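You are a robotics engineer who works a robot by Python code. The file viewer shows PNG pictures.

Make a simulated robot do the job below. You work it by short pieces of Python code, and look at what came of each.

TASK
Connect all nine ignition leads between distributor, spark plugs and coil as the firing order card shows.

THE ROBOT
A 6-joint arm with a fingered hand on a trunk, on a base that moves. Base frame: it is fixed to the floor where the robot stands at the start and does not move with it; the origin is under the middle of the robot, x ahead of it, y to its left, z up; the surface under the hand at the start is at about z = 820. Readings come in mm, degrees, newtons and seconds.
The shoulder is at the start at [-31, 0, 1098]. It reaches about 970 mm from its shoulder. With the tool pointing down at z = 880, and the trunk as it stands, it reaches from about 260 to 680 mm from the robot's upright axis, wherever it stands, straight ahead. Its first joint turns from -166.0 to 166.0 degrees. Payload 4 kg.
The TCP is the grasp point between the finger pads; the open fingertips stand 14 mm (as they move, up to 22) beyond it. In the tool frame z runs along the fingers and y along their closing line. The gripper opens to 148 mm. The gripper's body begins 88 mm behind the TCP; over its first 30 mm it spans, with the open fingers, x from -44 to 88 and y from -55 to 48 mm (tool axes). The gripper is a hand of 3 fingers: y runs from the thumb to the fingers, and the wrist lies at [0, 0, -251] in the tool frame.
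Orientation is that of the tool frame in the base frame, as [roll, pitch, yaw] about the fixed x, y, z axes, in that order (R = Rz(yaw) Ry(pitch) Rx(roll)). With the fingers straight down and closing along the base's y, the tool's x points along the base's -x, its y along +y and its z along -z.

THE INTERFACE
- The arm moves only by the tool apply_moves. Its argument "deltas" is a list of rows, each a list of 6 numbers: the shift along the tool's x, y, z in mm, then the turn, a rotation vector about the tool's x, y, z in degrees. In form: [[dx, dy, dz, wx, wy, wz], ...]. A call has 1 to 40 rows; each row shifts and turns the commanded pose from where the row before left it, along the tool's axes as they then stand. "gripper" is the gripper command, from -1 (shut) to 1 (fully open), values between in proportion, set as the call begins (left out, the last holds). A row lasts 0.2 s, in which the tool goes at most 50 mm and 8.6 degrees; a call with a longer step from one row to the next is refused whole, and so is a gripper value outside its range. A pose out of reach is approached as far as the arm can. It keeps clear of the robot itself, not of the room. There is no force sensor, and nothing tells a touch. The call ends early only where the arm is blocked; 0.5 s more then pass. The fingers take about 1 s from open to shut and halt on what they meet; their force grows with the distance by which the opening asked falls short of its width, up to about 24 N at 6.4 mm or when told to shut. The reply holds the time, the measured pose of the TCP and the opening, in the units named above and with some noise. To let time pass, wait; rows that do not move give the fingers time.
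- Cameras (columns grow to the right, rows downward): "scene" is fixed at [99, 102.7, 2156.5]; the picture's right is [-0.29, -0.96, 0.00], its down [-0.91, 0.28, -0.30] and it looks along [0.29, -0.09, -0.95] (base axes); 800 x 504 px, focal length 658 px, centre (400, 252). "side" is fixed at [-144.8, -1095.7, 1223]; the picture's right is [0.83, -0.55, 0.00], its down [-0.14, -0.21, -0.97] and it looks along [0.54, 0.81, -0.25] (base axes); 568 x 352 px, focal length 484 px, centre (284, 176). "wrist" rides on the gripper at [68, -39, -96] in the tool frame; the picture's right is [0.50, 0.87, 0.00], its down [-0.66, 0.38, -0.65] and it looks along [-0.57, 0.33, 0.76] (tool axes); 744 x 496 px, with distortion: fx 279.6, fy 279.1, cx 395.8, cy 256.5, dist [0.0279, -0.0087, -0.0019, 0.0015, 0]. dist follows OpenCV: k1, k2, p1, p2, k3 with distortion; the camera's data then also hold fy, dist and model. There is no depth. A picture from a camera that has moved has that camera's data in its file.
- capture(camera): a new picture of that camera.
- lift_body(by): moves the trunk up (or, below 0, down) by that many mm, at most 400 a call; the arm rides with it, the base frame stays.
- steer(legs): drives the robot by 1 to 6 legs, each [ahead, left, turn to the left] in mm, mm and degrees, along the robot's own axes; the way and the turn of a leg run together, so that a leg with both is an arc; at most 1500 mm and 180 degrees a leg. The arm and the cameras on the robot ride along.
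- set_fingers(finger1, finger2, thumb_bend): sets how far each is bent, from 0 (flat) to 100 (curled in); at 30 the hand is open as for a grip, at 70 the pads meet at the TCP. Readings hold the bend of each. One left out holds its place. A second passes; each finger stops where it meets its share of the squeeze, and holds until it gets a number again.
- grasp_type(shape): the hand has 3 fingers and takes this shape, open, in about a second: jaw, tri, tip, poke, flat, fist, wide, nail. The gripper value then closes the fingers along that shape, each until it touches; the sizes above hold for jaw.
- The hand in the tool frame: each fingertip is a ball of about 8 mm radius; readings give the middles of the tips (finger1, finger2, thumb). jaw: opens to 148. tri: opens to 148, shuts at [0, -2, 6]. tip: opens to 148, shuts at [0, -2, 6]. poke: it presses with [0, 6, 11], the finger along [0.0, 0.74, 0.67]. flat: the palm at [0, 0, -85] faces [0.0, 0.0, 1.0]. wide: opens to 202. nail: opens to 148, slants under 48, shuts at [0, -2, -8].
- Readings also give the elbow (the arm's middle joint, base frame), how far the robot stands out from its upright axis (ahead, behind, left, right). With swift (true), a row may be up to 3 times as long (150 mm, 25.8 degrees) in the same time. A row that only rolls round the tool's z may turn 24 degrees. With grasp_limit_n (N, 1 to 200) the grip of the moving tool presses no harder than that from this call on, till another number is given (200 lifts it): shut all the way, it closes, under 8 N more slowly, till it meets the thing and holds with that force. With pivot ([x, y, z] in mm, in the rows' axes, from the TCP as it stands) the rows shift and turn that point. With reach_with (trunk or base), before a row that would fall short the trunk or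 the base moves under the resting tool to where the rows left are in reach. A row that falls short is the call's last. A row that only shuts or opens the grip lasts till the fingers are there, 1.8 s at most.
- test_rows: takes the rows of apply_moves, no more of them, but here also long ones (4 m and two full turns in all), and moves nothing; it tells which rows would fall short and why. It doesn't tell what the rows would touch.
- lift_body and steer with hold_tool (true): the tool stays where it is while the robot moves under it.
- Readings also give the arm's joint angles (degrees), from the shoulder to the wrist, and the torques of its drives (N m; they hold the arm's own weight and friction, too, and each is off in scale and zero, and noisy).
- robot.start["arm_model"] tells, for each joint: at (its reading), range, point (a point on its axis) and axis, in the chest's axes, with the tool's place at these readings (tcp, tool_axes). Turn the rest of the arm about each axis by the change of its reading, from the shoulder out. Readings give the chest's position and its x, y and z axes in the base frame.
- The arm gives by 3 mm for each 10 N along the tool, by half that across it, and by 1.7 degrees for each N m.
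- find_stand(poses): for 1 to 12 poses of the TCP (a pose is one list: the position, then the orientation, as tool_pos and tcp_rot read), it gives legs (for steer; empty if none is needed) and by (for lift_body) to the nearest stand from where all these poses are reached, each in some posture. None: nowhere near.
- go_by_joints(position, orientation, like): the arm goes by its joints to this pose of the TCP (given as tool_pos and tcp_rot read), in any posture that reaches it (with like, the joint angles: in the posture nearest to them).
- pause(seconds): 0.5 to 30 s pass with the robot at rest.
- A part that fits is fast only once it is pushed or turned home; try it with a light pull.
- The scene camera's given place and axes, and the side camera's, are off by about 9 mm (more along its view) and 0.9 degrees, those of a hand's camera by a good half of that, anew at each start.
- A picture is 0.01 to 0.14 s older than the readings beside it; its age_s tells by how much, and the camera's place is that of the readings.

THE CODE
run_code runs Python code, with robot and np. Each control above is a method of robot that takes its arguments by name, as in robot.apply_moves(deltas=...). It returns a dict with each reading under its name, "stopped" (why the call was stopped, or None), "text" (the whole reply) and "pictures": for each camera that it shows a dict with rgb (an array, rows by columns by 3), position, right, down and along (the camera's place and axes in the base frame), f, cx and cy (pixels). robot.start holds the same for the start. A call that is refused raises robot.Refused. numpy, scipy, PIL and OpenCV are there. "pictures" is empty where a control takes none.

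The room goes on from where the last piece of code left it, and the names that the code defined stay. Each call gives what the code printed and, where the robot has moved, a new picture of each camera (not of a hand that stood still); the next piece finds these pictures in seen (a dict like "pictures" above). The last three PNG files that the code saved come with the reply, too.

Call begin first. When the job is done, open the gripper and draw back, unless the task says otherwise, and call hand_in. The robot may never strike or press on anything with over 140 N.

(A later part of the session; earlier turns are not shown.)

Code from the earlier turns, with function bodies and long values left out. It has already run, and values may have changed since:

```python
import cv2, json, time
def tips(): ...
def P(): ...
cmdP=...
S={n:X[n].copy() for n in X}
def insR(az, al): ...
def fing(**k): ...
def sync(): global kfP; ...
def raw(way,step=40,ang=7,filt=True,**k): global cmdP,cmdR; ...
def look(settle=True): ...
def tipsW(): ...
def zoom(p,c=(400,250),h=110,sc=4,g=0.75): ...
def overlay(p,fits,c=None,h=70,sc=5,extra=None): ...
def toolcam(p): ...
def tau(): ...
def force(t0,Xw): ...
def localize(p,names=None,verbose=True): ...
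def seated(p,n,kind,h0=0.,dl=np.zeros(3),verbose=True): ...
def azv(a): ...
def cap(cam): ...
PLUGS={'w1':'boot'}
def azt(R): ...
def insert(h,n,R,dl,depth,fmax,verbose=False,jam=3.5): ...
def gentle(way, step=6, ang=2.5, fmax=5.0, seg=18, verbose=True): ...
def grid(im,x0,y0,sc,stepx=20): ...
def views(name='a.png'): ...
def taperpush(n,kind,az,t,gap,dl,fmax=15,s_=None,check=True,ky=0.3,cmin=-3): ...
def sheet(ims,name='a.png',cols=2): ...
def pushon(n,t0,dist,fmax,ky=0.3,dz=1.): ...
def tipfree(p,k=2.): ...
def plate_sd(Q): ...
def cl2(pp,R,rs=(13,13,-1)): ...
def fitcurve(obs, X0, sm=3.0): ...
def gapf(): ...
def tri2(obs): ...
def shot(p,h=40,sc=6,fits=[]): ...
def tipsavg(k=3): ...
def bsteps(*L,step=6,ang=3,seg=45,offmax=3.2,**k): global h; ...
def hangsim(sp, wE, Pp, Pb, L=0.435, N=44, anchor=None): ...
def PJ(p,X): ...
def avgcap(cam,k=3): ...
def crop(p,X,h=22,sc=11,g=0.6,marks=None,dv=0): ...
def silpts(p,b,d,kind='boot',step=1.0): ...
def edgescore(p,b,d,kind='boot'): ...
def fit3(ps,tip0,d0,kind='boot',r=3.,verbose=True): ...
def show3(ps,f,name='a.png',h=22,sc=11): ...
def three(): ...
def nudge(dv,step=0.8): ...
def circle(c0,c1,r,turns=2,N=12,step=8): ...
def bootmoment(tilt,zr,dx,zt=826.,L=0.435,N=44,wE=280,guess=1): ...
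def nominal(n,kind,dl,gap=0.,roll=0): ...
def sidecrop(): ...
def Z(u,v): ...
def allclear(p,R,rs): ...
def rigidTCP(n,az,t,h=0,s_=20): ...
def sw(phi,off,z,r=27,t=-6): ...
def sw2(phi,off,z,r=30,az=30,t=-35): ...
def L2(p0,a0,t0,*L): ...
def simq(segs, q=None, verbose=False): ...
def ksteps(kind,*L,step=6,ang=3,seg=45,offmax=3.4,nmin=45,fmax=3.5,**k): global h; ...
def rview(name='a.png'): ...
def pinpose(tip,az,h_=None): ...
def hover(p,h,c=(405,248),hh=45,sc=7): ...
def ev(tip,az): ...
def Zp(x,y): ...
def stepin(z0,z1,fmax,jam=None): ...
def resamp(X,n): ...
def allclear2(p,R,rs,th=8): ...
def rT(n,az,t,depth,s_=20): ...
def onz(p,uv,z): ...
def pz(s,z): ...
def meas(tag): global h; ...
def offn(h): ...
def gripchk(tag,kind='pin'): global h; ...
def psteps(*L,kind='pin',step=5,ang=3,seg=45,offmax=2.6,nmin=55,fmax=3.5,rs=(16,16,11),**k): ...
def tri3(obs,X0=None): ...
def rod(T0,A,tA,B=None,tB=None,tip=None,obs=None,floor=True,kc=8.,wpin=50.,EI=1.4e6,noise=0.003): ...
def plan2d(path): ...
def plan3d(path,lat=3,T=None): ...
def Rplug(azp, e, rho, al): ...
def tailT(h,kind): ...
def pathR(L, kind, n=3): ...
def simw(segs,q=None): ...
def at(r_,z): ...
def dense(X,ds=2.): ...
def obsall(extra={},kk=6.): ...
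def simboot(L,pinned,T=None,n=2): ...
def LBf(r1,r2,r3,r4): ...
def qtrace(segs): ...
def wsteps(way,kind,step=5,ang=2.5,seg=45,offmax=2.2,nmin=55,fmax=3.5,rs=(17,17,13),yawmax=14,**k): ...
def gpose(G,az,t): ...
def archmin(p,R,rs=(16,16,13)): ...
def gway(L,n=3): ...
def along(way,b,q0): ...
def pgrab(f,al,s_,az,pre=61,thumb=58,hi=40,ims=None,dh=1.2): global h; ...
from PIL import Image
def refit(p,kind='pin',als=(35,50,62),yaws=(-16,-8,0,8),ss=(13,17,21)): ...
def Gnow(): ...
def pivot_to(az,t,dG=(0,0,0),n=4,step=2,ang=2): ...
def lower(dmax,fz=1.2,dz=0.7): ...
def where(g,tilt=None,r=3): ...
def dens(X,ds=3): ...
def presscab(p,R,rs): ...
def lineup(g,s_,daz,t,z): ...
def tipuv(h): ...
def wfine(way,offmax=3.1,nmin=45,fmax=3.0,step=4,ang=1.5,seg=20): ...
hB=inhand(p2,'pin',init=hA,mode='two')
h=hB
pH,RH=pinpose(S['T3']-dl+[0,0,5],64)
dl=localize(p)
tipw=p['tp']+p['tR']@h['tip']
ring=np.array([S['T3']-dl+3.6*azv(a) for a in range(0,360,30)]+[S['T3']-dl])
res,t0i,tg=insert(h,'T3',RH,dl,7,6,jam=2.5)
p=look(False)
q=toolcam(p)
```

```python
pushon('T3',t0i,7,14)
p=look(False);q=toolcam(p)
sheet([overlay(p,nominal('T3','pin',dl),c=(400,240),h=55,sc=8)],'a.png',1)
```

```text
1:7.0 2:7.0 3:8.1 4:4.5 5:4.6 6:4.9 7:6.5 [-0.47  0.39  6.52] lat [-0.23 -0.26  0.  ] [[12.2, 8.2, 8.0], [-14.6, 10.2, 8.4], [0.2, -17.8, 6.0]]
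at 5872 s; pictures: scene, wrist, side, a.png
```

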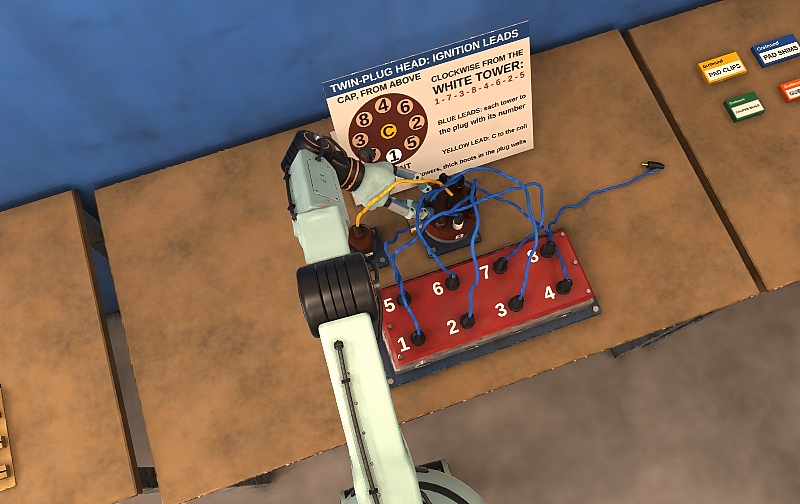

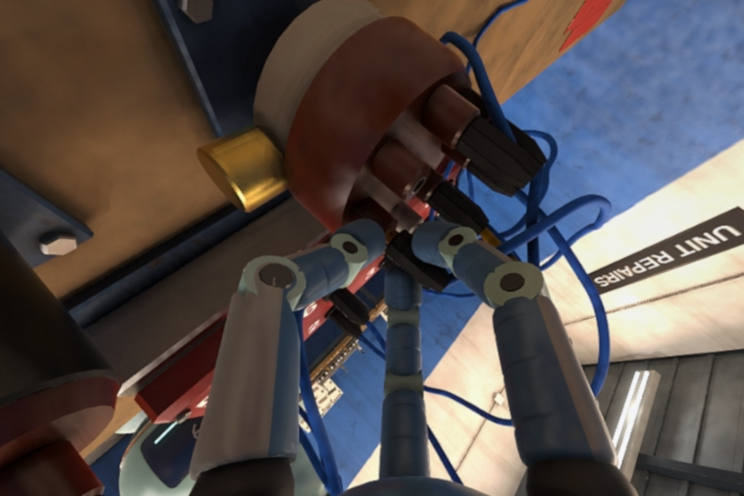

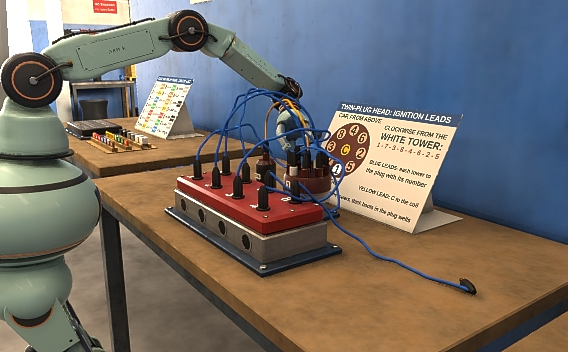

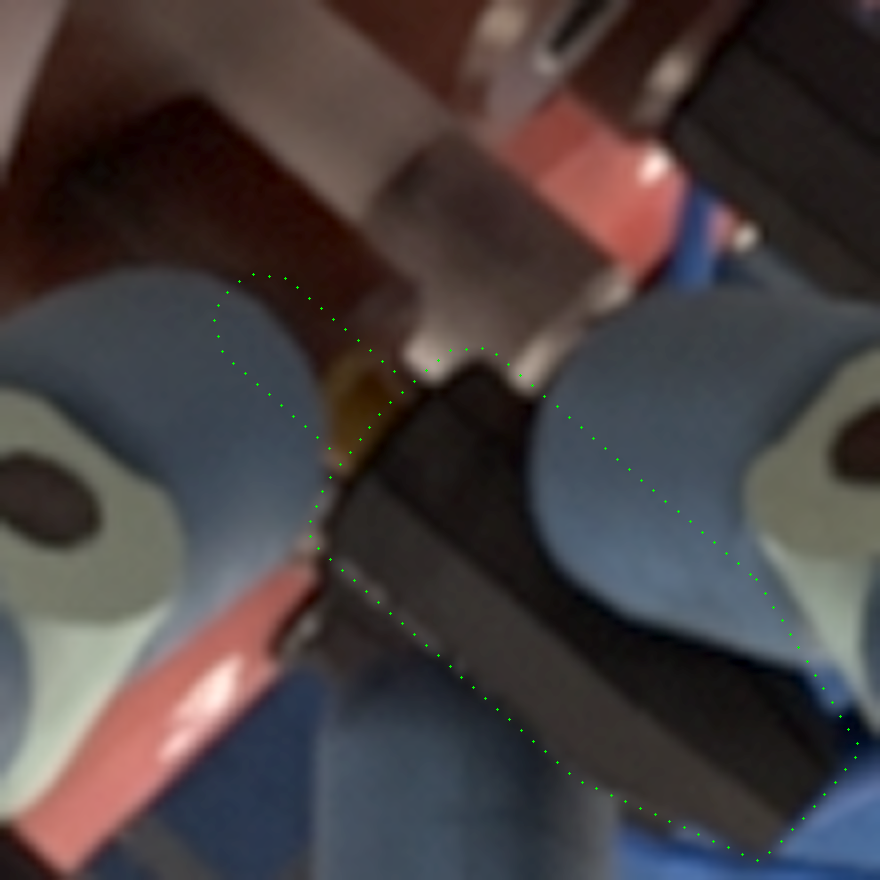

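```python
p=look(False);d2=localize(p,names=['T8']);print(cmdP,P()-cmdP,Gnow()-S['T3'],tipsW()-S['T3'])
```

```text
rings [] -> true minus believed [0. 0. 0.]
[556.52 -81.47 968.19] [ 0.18 -0.43  4.01] [ 0.16  2.44 16.68] [[ 12.52  -2.79  16.16]
 [-12.21   7.68  17.2 ]
 [  9.    16.62  -4.68]]
at 5872 s; pictures: none, as the robot has not moved
```

```python
for i in range(6):
    raw([(cmdP+[0,0,1.5],None)],2,1,filt=False);F=force(t0i,S['T3']+[0,0,15]);print('%.1f'%F[2],end=' ')
    if F[2]<1: break
fing(finger1=63,finger2=63,thumb_bend=60);sync()
print(gentle([(cmdP+[0,0,7],None)],step=2,seg=7,fmax=3))
p=look();d2=localize(p);f=seated(p,'T3','pin',2.5,d2)
print(Gnow()-(S['T3']-d2),tips())
sheet([overlay(p,f,c=(400,235),h=55,sc=8),overlay(p,nominal('T3','pin',d2),c=(400,235),h=55,sc=8)],'a.png',2)
```

```text
4.4 3.1 1.1 -0.3 bend [63.0, 63.0, 60.0] tips [[18.8, 9.9, 6.0], [-16.8, 9.5, 6.7], [0.1, -26.9, 6.4]]
felt [0.2]
True
rings [('T8', [-1.6, -0.2])] -> true minus believed [ 0.65 -0.52 -0.37]
T3 gap 4.0 dir [ 0.03  0.01 -1.  ] 90 161
[ 3.23  1.64 33.92] [[ 19.1  10.6   6. ]
 [-18.1  11.7   5.6]
 [  0.1 -26.9   6.4]]
at 5877 s; pictures: scene, wrist, side, a.png
```

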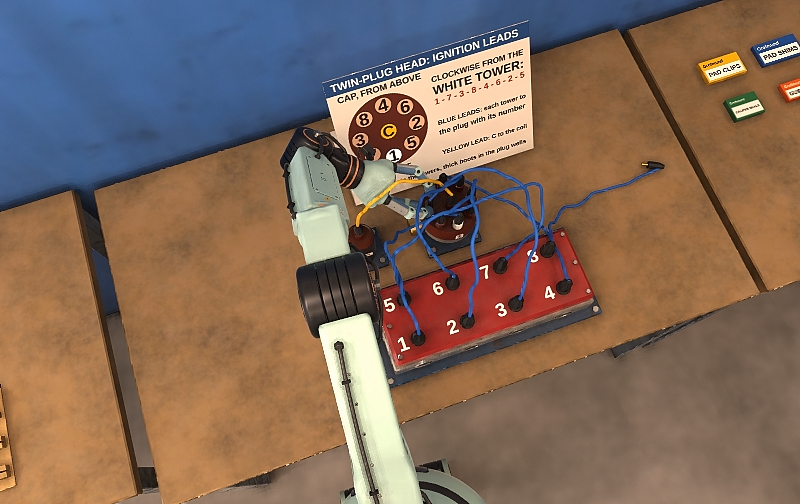

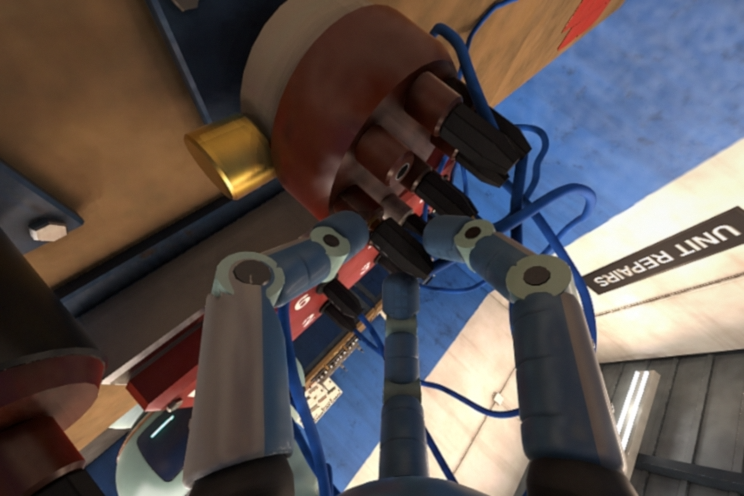

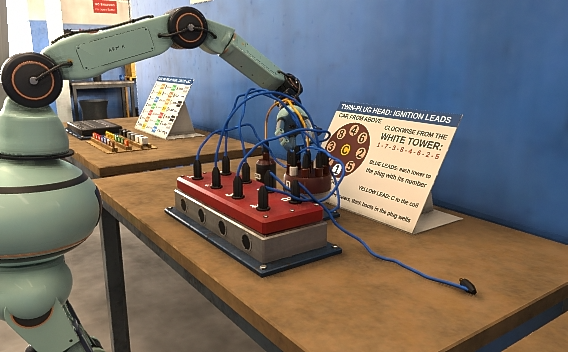

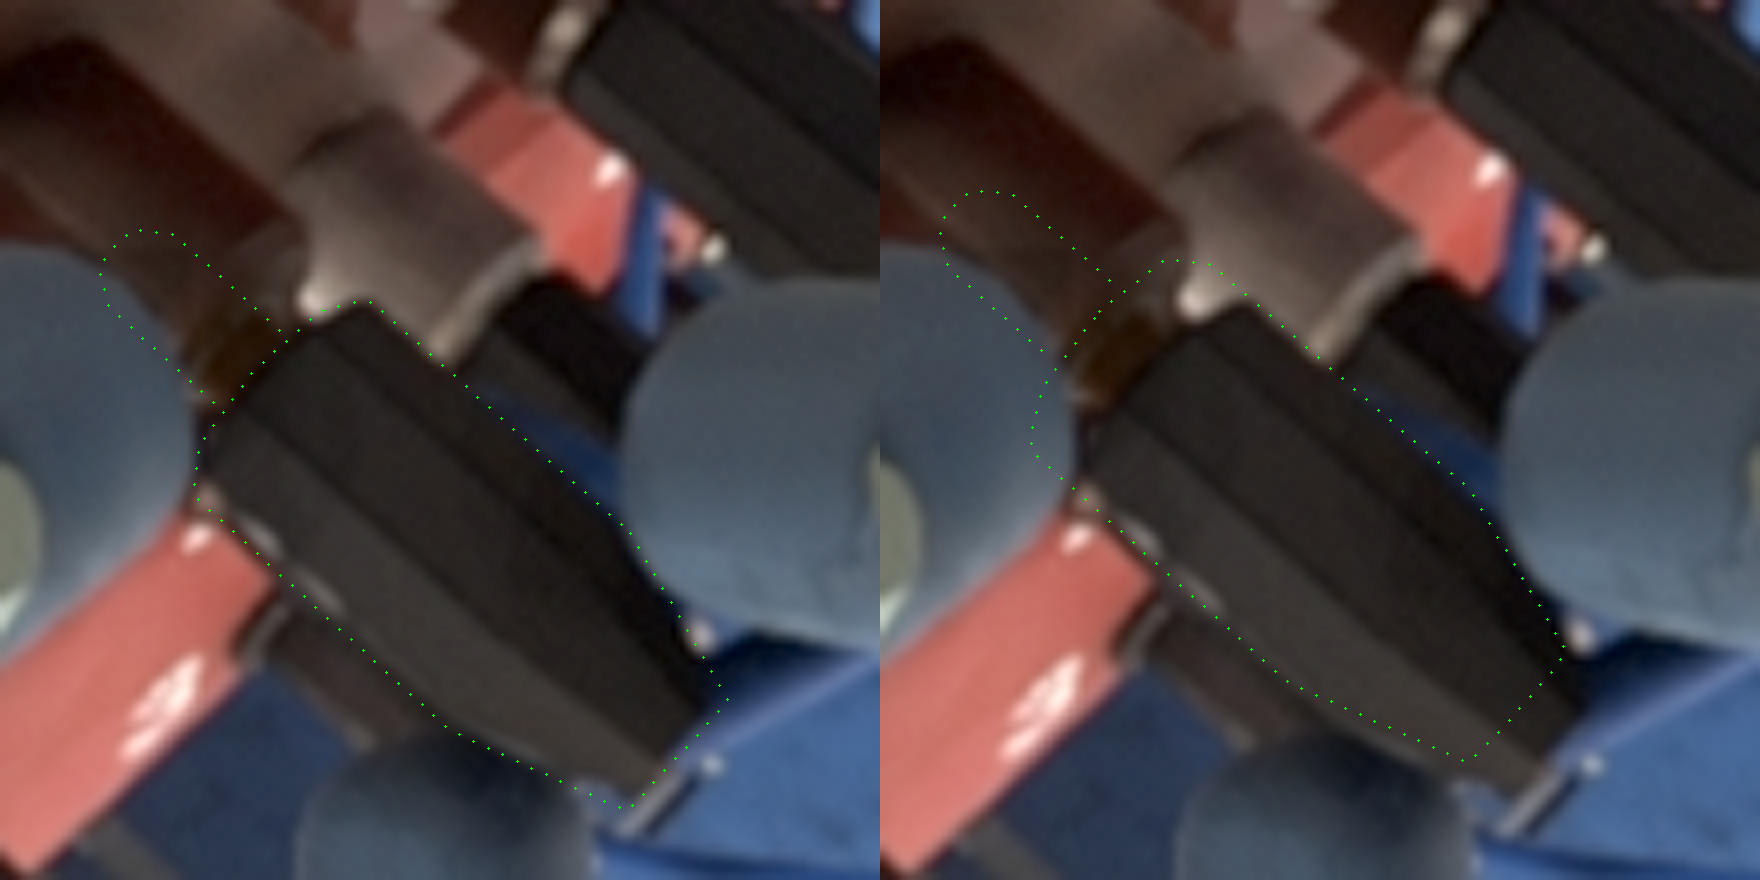

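```python
print(archmin(S['T3']+[0,0,15]-insR(64,54)@np.array([0,5,9.]),insR(64,54),(15,15,27)),allclear2(S['T3']+[0,0,15]-insR(64,54)@np.array([0,5,9.]),insR(64,54),(15,15,27)))
p=taperpush('T3','pin',64,54,4.0,d2,fmax=15,s_=30,check=False)
sheet([zoom(p,(400,240),55,8)],'a.png',1)
```

```text
(13, '1', 'f2') 
bend [66.0, 66.0, 60.0] tips [[11.9, 4.8, 7.9], [-11.1, 5.5, 8.1], [0.1, -26.9, 6.4]]
1.5:6.9 3.0:7.7 4.5:9.1 6.0:10.1 7.5:12.1 9.0:12.6 10.5:15.0 12.0:15.9 [ 0.53  0.4  15.94] lat [-2.01 -0.97  0.  ] [[13.7, 9.3, 8.7], [-10.5, 9.7, 9.7], [0.1, -26.9, 6.4]]
at 5885 s; pictures: scene, wrist, side, a.png
```

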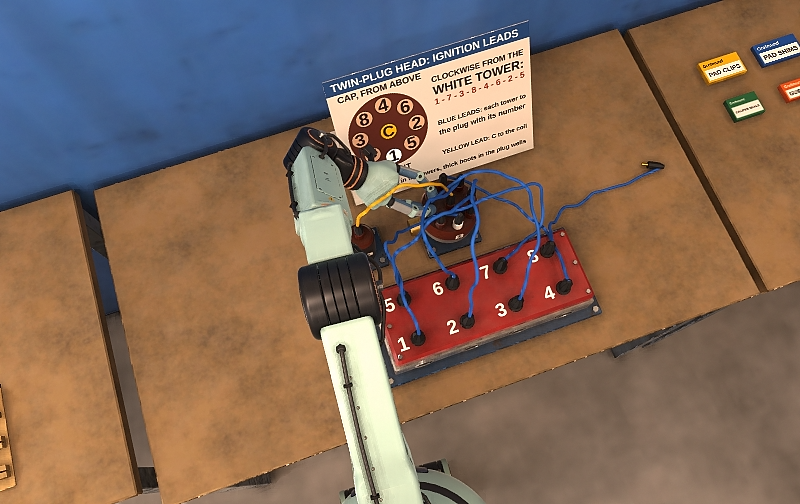

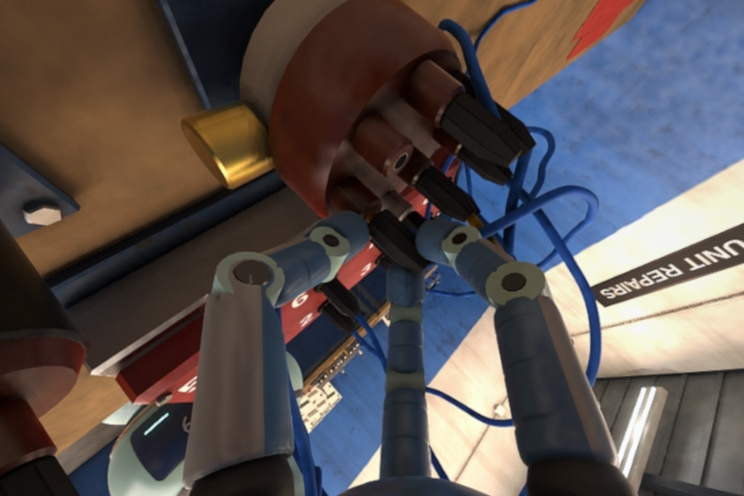

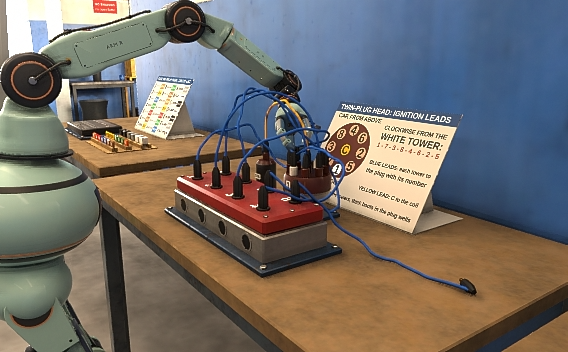

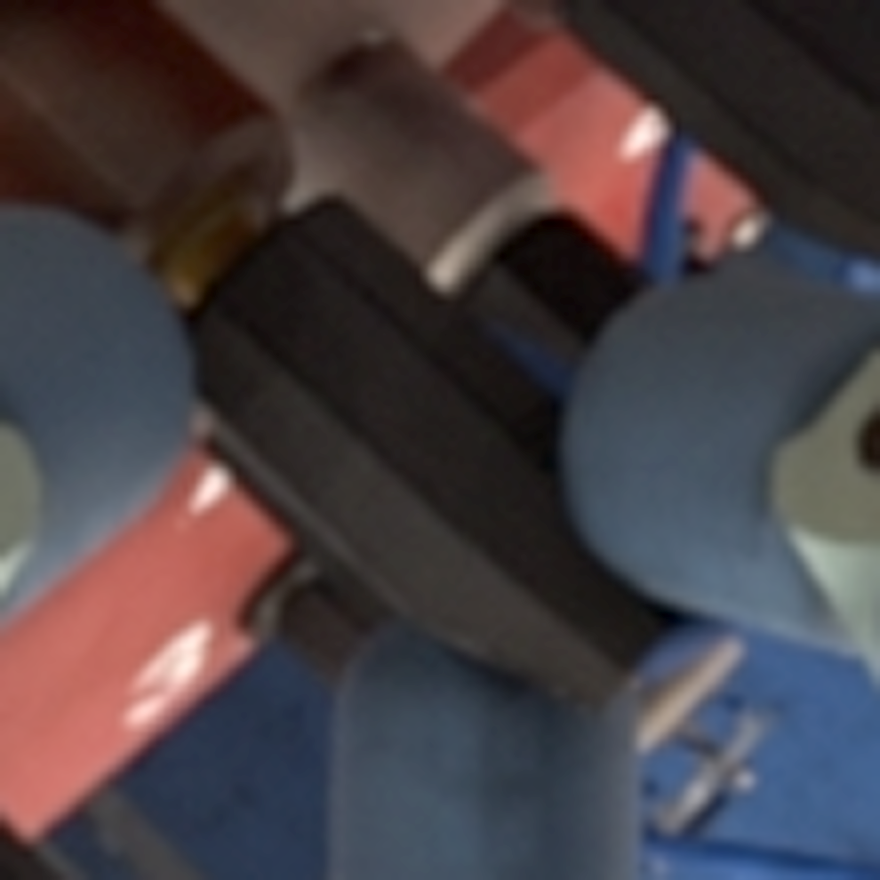

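```python
Fnow=np.array([0.53,0.4,15.94]);t1=tau();p0_=cmdP.copy();lat=np.zeros(3);log=[];c_=S['T3']+[0,0,32]
for z in np.arange(1,9.1,1.):
    raw([(p0_+lat-[0,0,z],None)],2,1,filt=False);F=force(t1,c_)+Fnow;log.append('%.0f:%.1f(%.1f,%.1f)'%(z,F[2],F[0],F[1]))
    if np.linalg.norm(F[:2])>1: lat[:2]=np.clip(lat[:2]+np.clip(0.3*F[:2],-0.6,0.6),-3,3)
    if F[2]>21.5: break
print(log,lat,tips())
p=look(False);sheet([zoom(p,(400,240),55,8)],'a.png',1)
```

```text
['1:18.1(0.0,2.4)', '2:18.2(0.1,0.5)', '3:18.8(0.6,2.5)', '4:19.0(0.3,0.9)', '5:17.2(-0.8,0.5)', '6:17.2(-0.7,1.0)', '7:18.1(-0.3,-0.1)', '8:20.2(-0.8,0.6)', '9:21.5(-0.2,0.0)'] [-0.27  1.69  0.  ] [[ 13.2  12.9   9.2]
 [-10.5  12.7   9.2]
 [  0.1 -26.9   6.4]]
at 5889 s; pictures: scene, wrist, side, a.png
```

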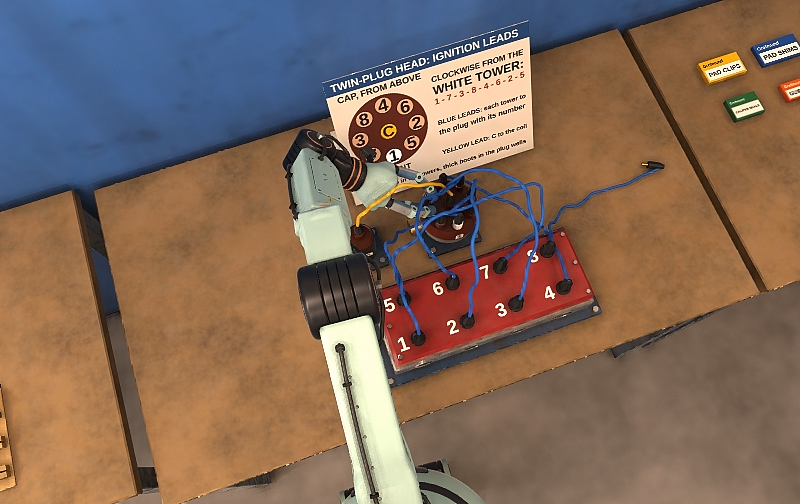

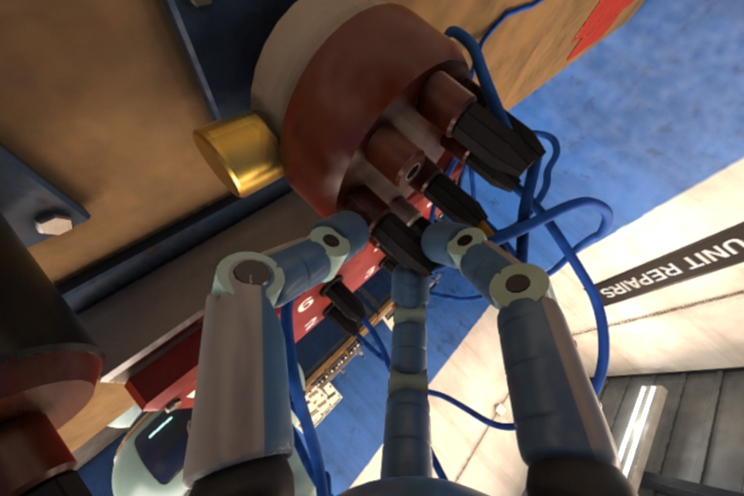

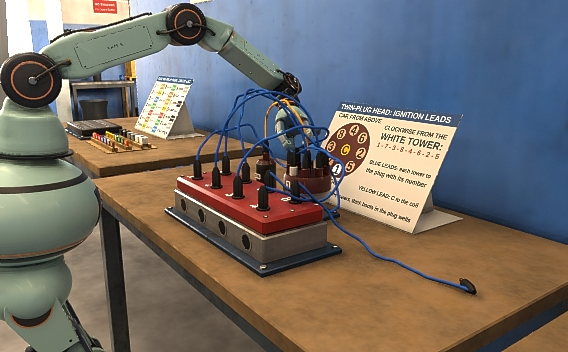

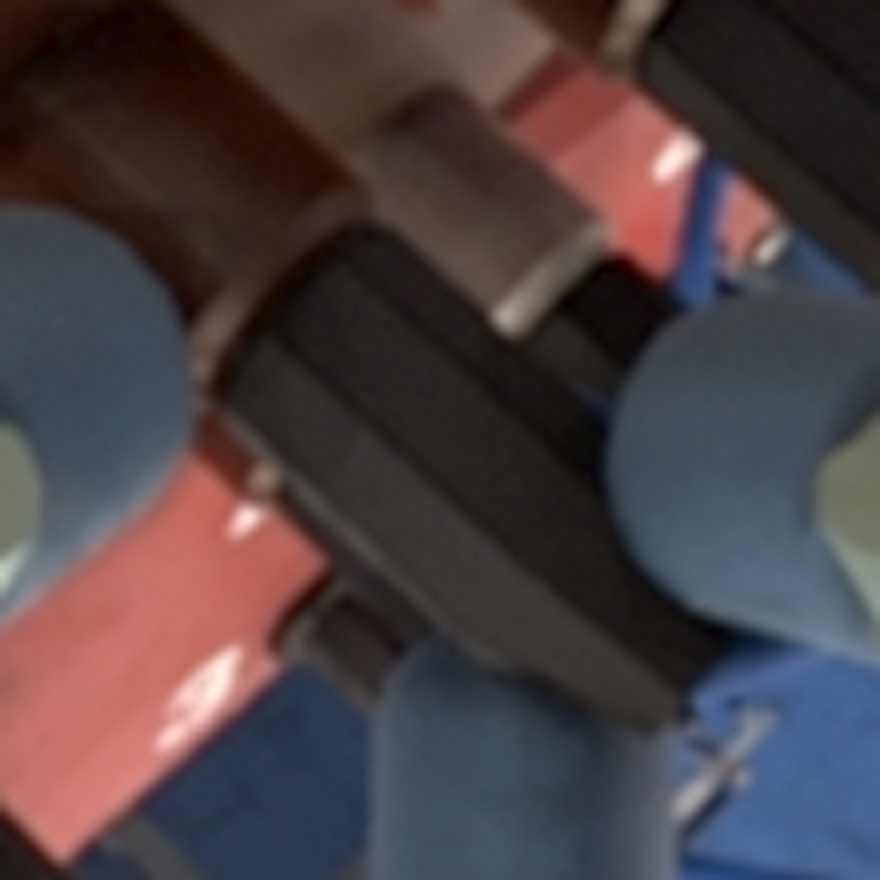

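```python
for i in range(14):
    raw([(cmdP+[0,0,1.6],None)],2,1,filt=False);F=force(t1,c_)+Fnow;print('%.1f'%F[2],end=' ')
    if F[2]<6.5: break
fing(finger1=63,finger2=63,thumb_bend=60);sync()
print(Gnow()-(S['T3']-d2))
p=look();d2=localize(p);f=seated(p,'T3','pin',0,d2)
sheet([overlay(p,f,c=(400,235),h=55,sc=8),overlay(p,[nominal(n,'pin',d2) for n in ('T3','TC','T4')],c=(420,200),h=110,sc=4)],'a.png',2)
```

```text
20.1 18.1 15.3 13.6 11.5 8.7 7.2 5.3 bend [63.0, 63.0, 60.0] tips [[17.9, 10.2, 7.4], [-17.5, 10.1, 6.7], [0.1, -26.9, 6.4]]
[-2.93 -1.98 31.66]
rings [('T8', [-1.5, -0.2])] -> true minus believed [ 0.68 -0.48 -0.39]
T3 gap -0.2 dir [-0.01 -0.04 -1.  ] 77 166
at 5894 s; pictures: scene, wrist, side, a.png
```

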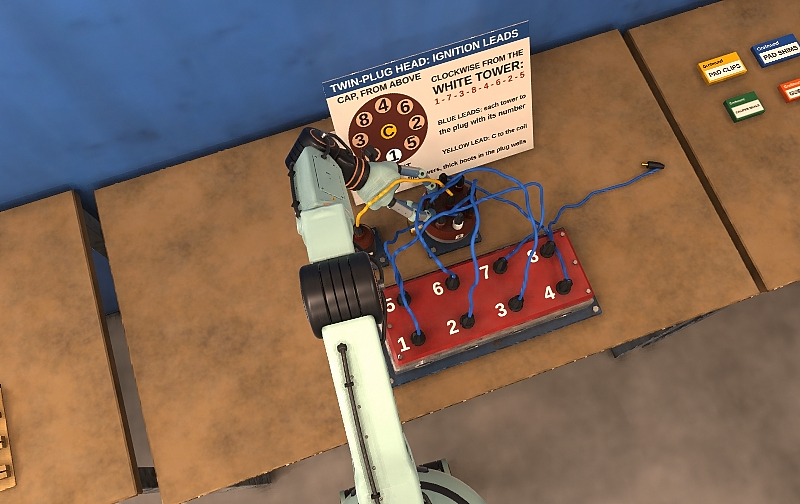

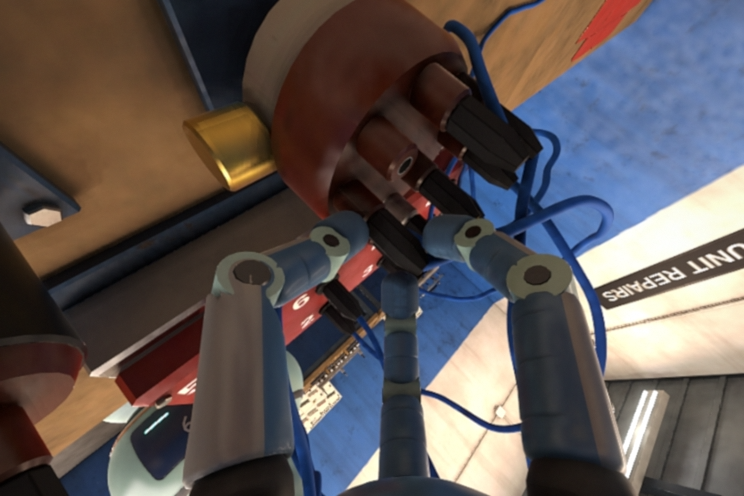

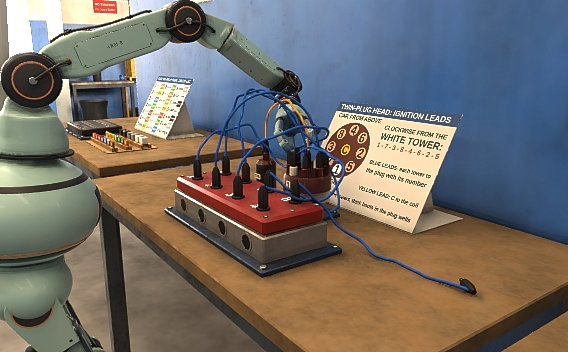

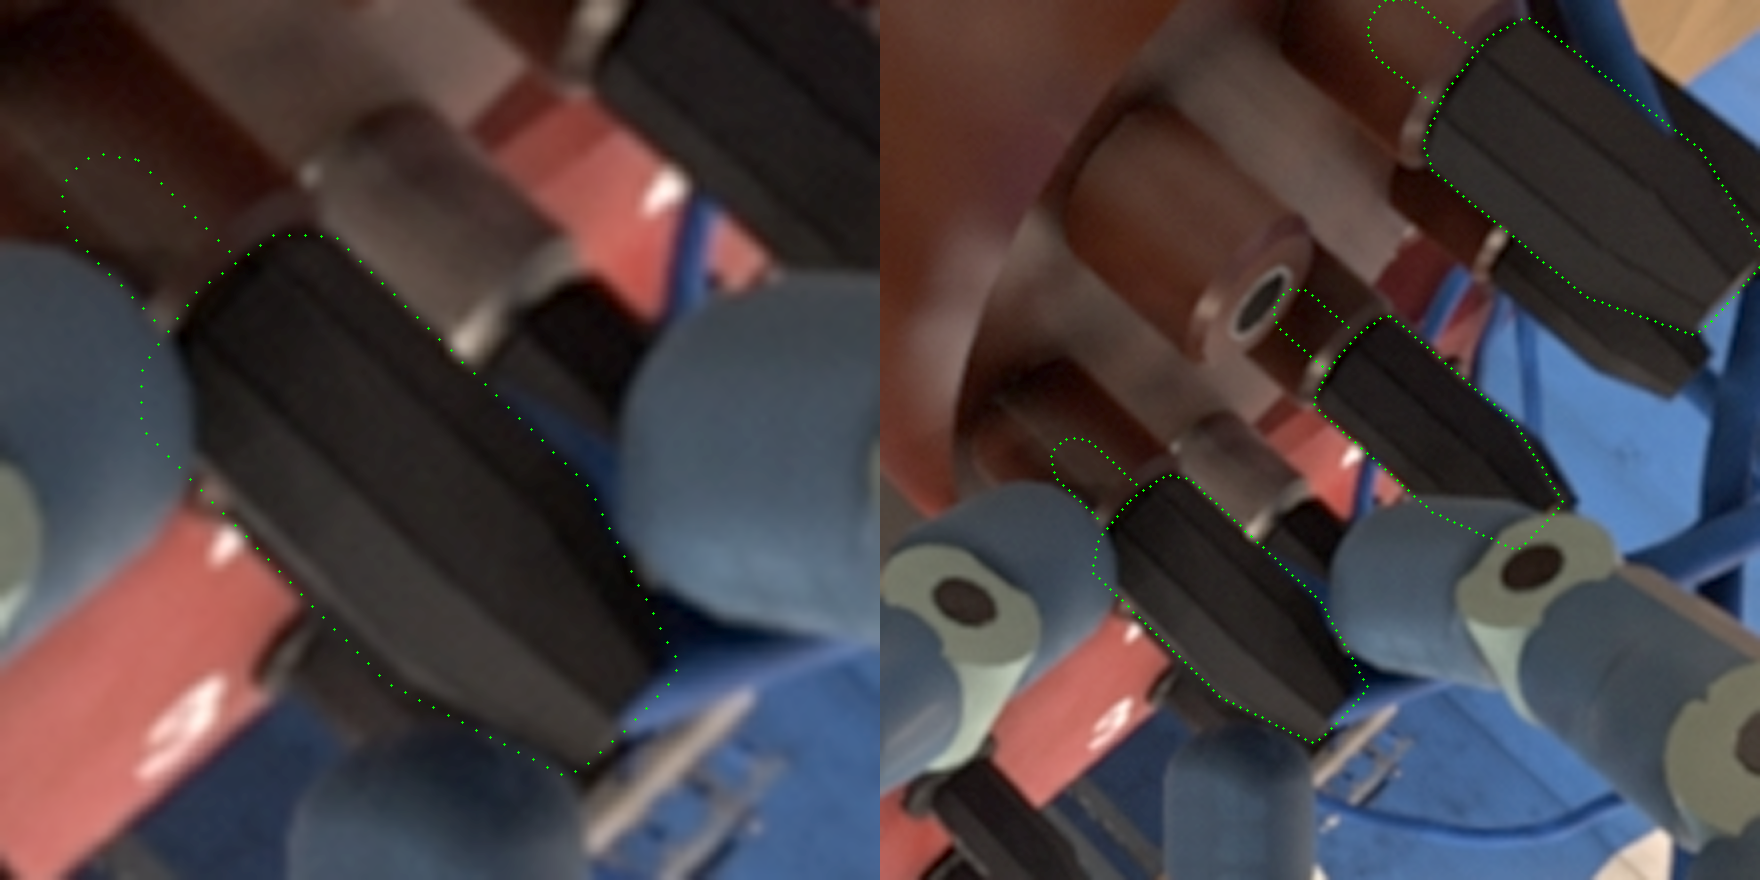

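```python
PLUGS['T3']='pin'
G0=Gnow();Lr=[(G0,64,54),(G0+azv(64)*22+[0,0,2],64,54),((582,-66,998),66,54),((604,-74,1020),68,54),((616,-100,1052),70,52)]
wr=gway(Lr,n=2)
for w in wr: print(w[0].round(0),archmin(w[0],w[1],(21,21,27)),allclear2(w[0],w[1],(21,21,27)))
print(gentle(wr[:6],step=3,ang=1.5,seg=12,fmax=3))
pA=look();a,b=views('b.png')
Image.fromarray(grid(zoom(pA,(420,230),170,3),250,60,3)).save('a.png')
```

```text
[556. -76. 988.] (1, 'Y', 'f2') Y:1f2
[561. -66. 989.] (1, 'Y', 'f2') Y:1f2
[574. -61. 994.] (9, 'Y', 'f2') 
[586. -56. 998.] (20, 'Y', 'f2') 
[ 597.  -60. 1009.] (26, 'Y', 'f2') 
[ 608.  -64. 1020.] (27, 'Y', 'f2') 
[ 614.  -77. 1036.] (11, 'Y', 'f2') 
[ 620.  -90. 1053.] (12, 'Y', 'f2') 
felt [0.3, 0.6, 0.7, 0.5, 0.7, 0.2, 0.2, 0.3, 0.6, 0.1]
True
at 5904 s; pictures: scene, wrist, side, b.png, a.png
```

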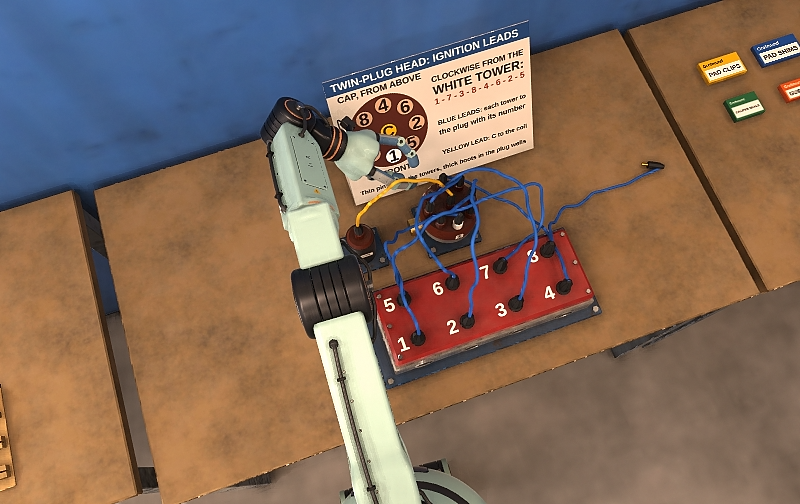

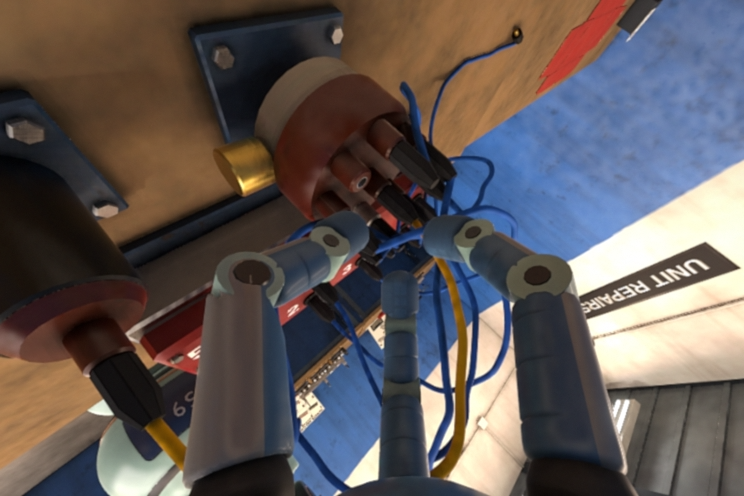

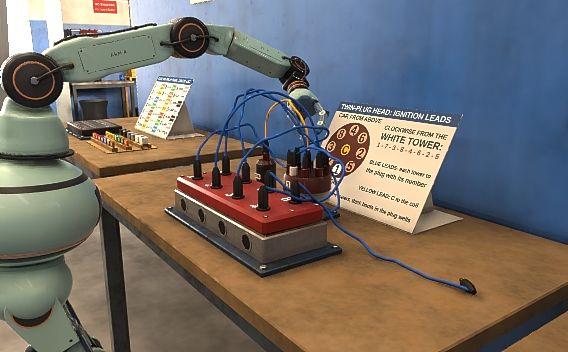

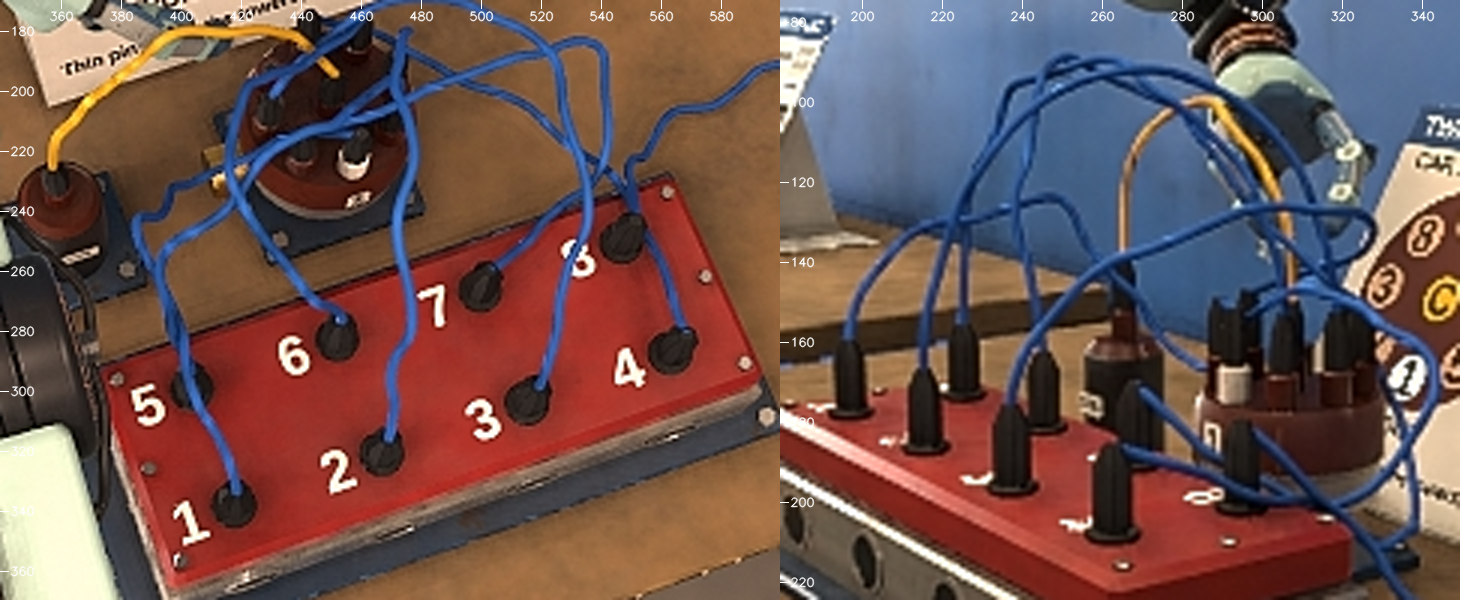

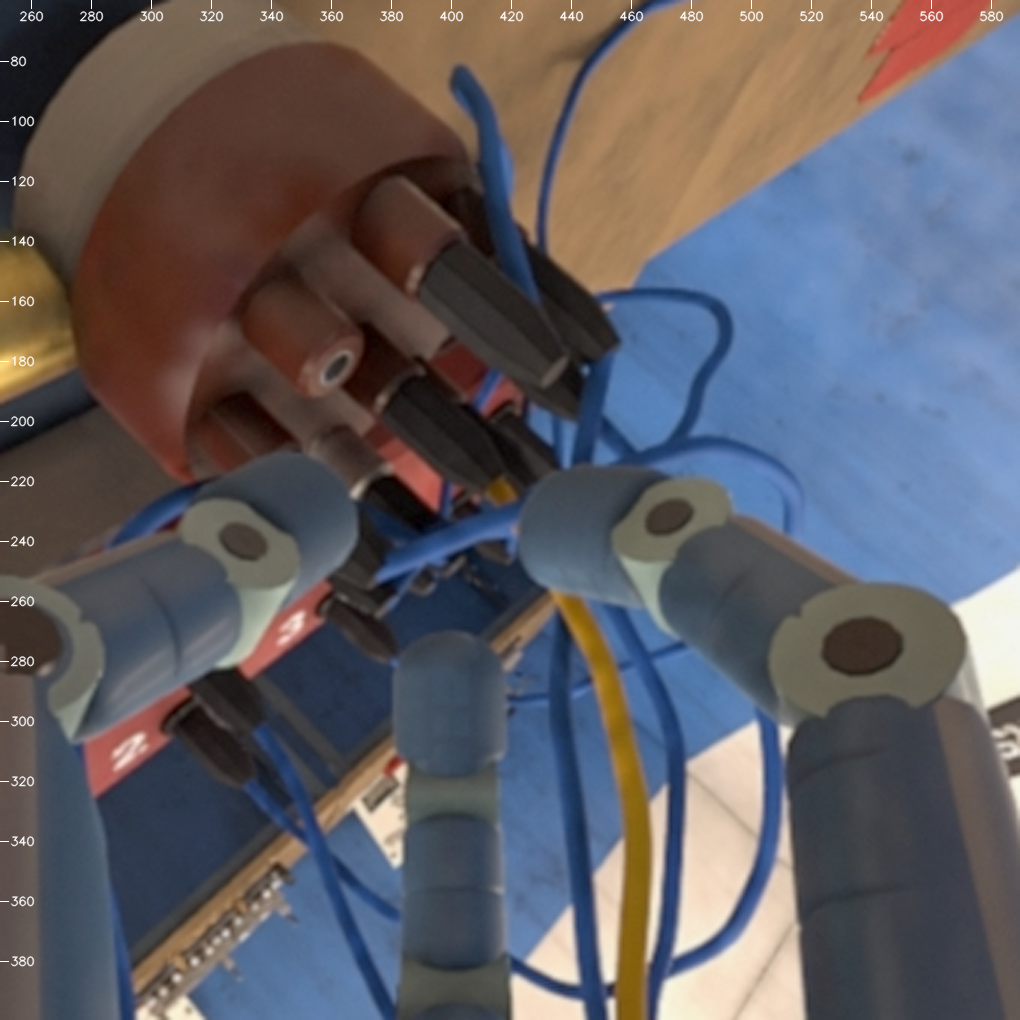

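```python
print(gentle(wr[6:],step=4,ang=1.5,seg=20,fmax=3));pB=look()
print(gentle(gway([(Gnow(),70,52),((618,-150,1085),72,48)],n=2),step=5,ang=2,seg=30,fmax=3));pC=look()
sc_=cap('scene');sd_=cap('side')
sheet([grid(zoom(q_,(360,250),200,2),160,50,2) for q_ in (pB,pC)],'a.png',2)
im=grid(cv2.resize(sd_['rgb'][80:210,220:360],None,fx=6,fy=6,interpolation=cv2.INTER_CUBIC),220,80,6)
im2=grid(cv2.resize(sc_['rgb'][155:315,400:570],None,fx=6,fy=6,interpolation=cv2.INTER_CUBIC),400,155,6)
sheet([im,im2],'b.png')
```

```text
felt [0.3, 0.3, 0.2, 0.8]
True
felt [0.6, 0.6, 0.6]
True
at 5913 s; pictures: scene, wrist, side, a.png
```

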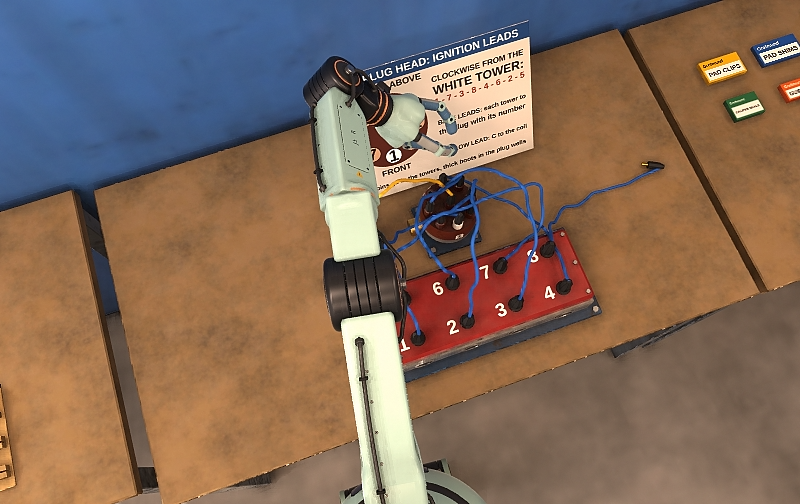

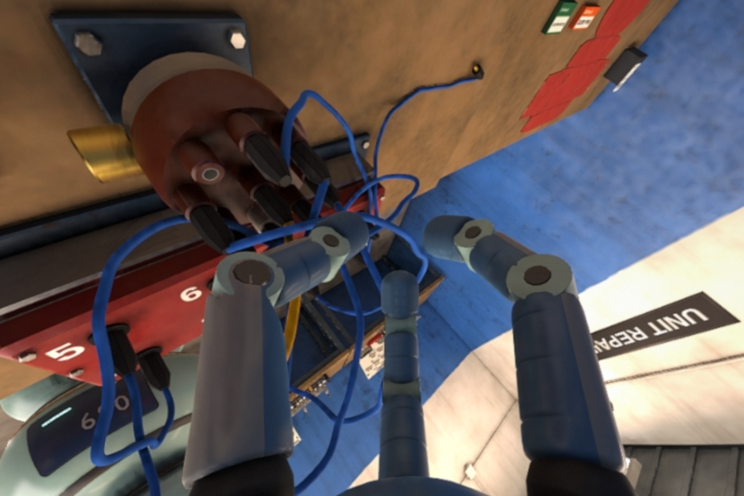

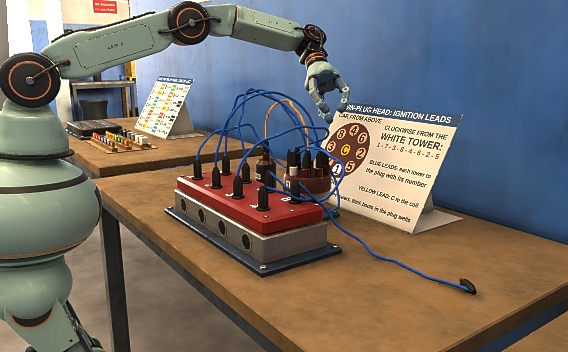

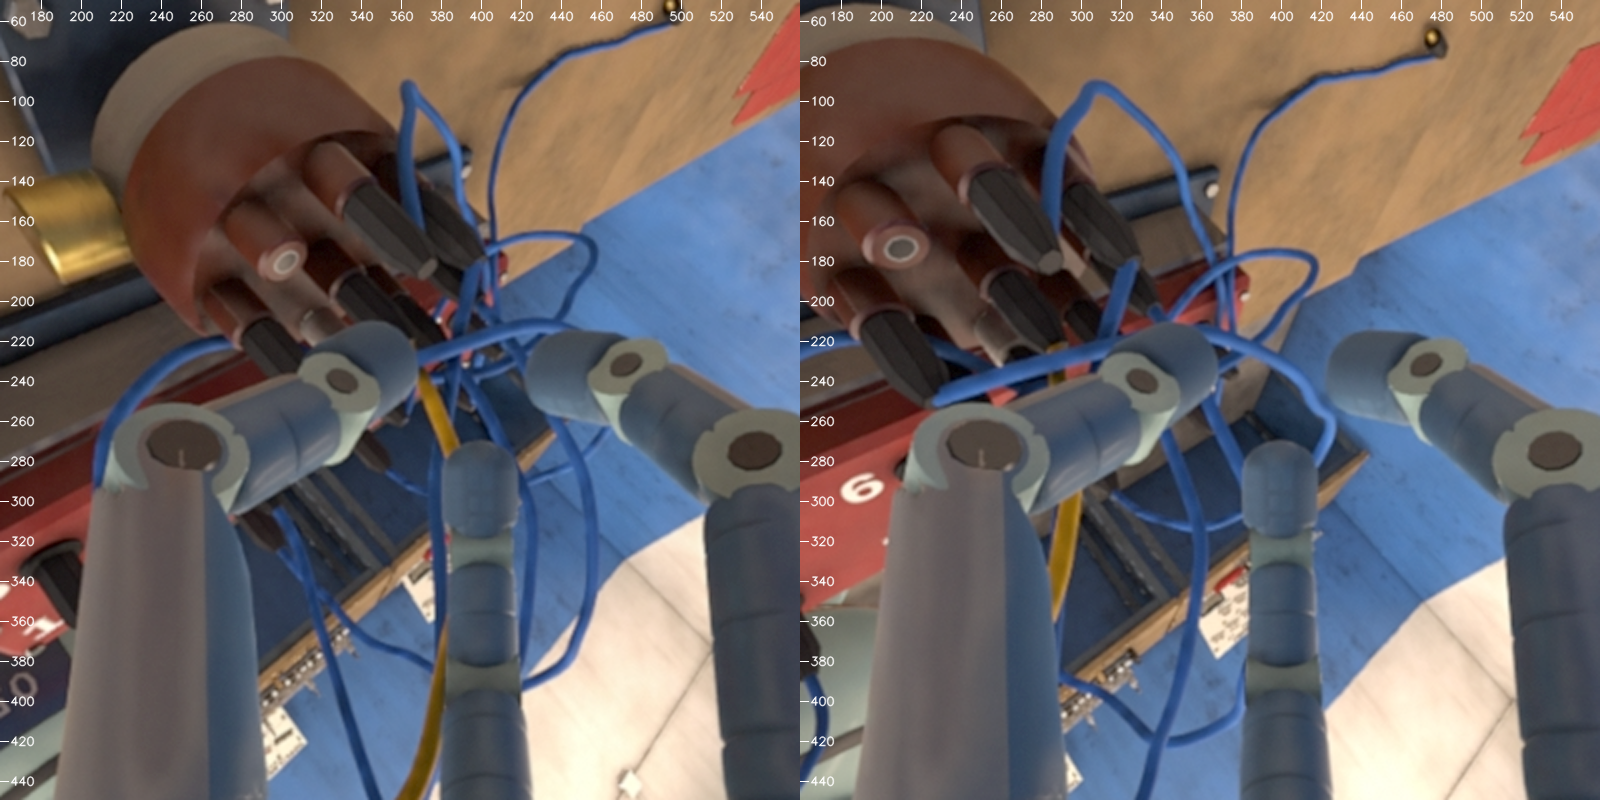

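```python
Image.fromarray(im).save('b.png');Image.fromarray(im2).save('c.png')
```

```text
at 5913 s; pictures: b.png, c.png
```

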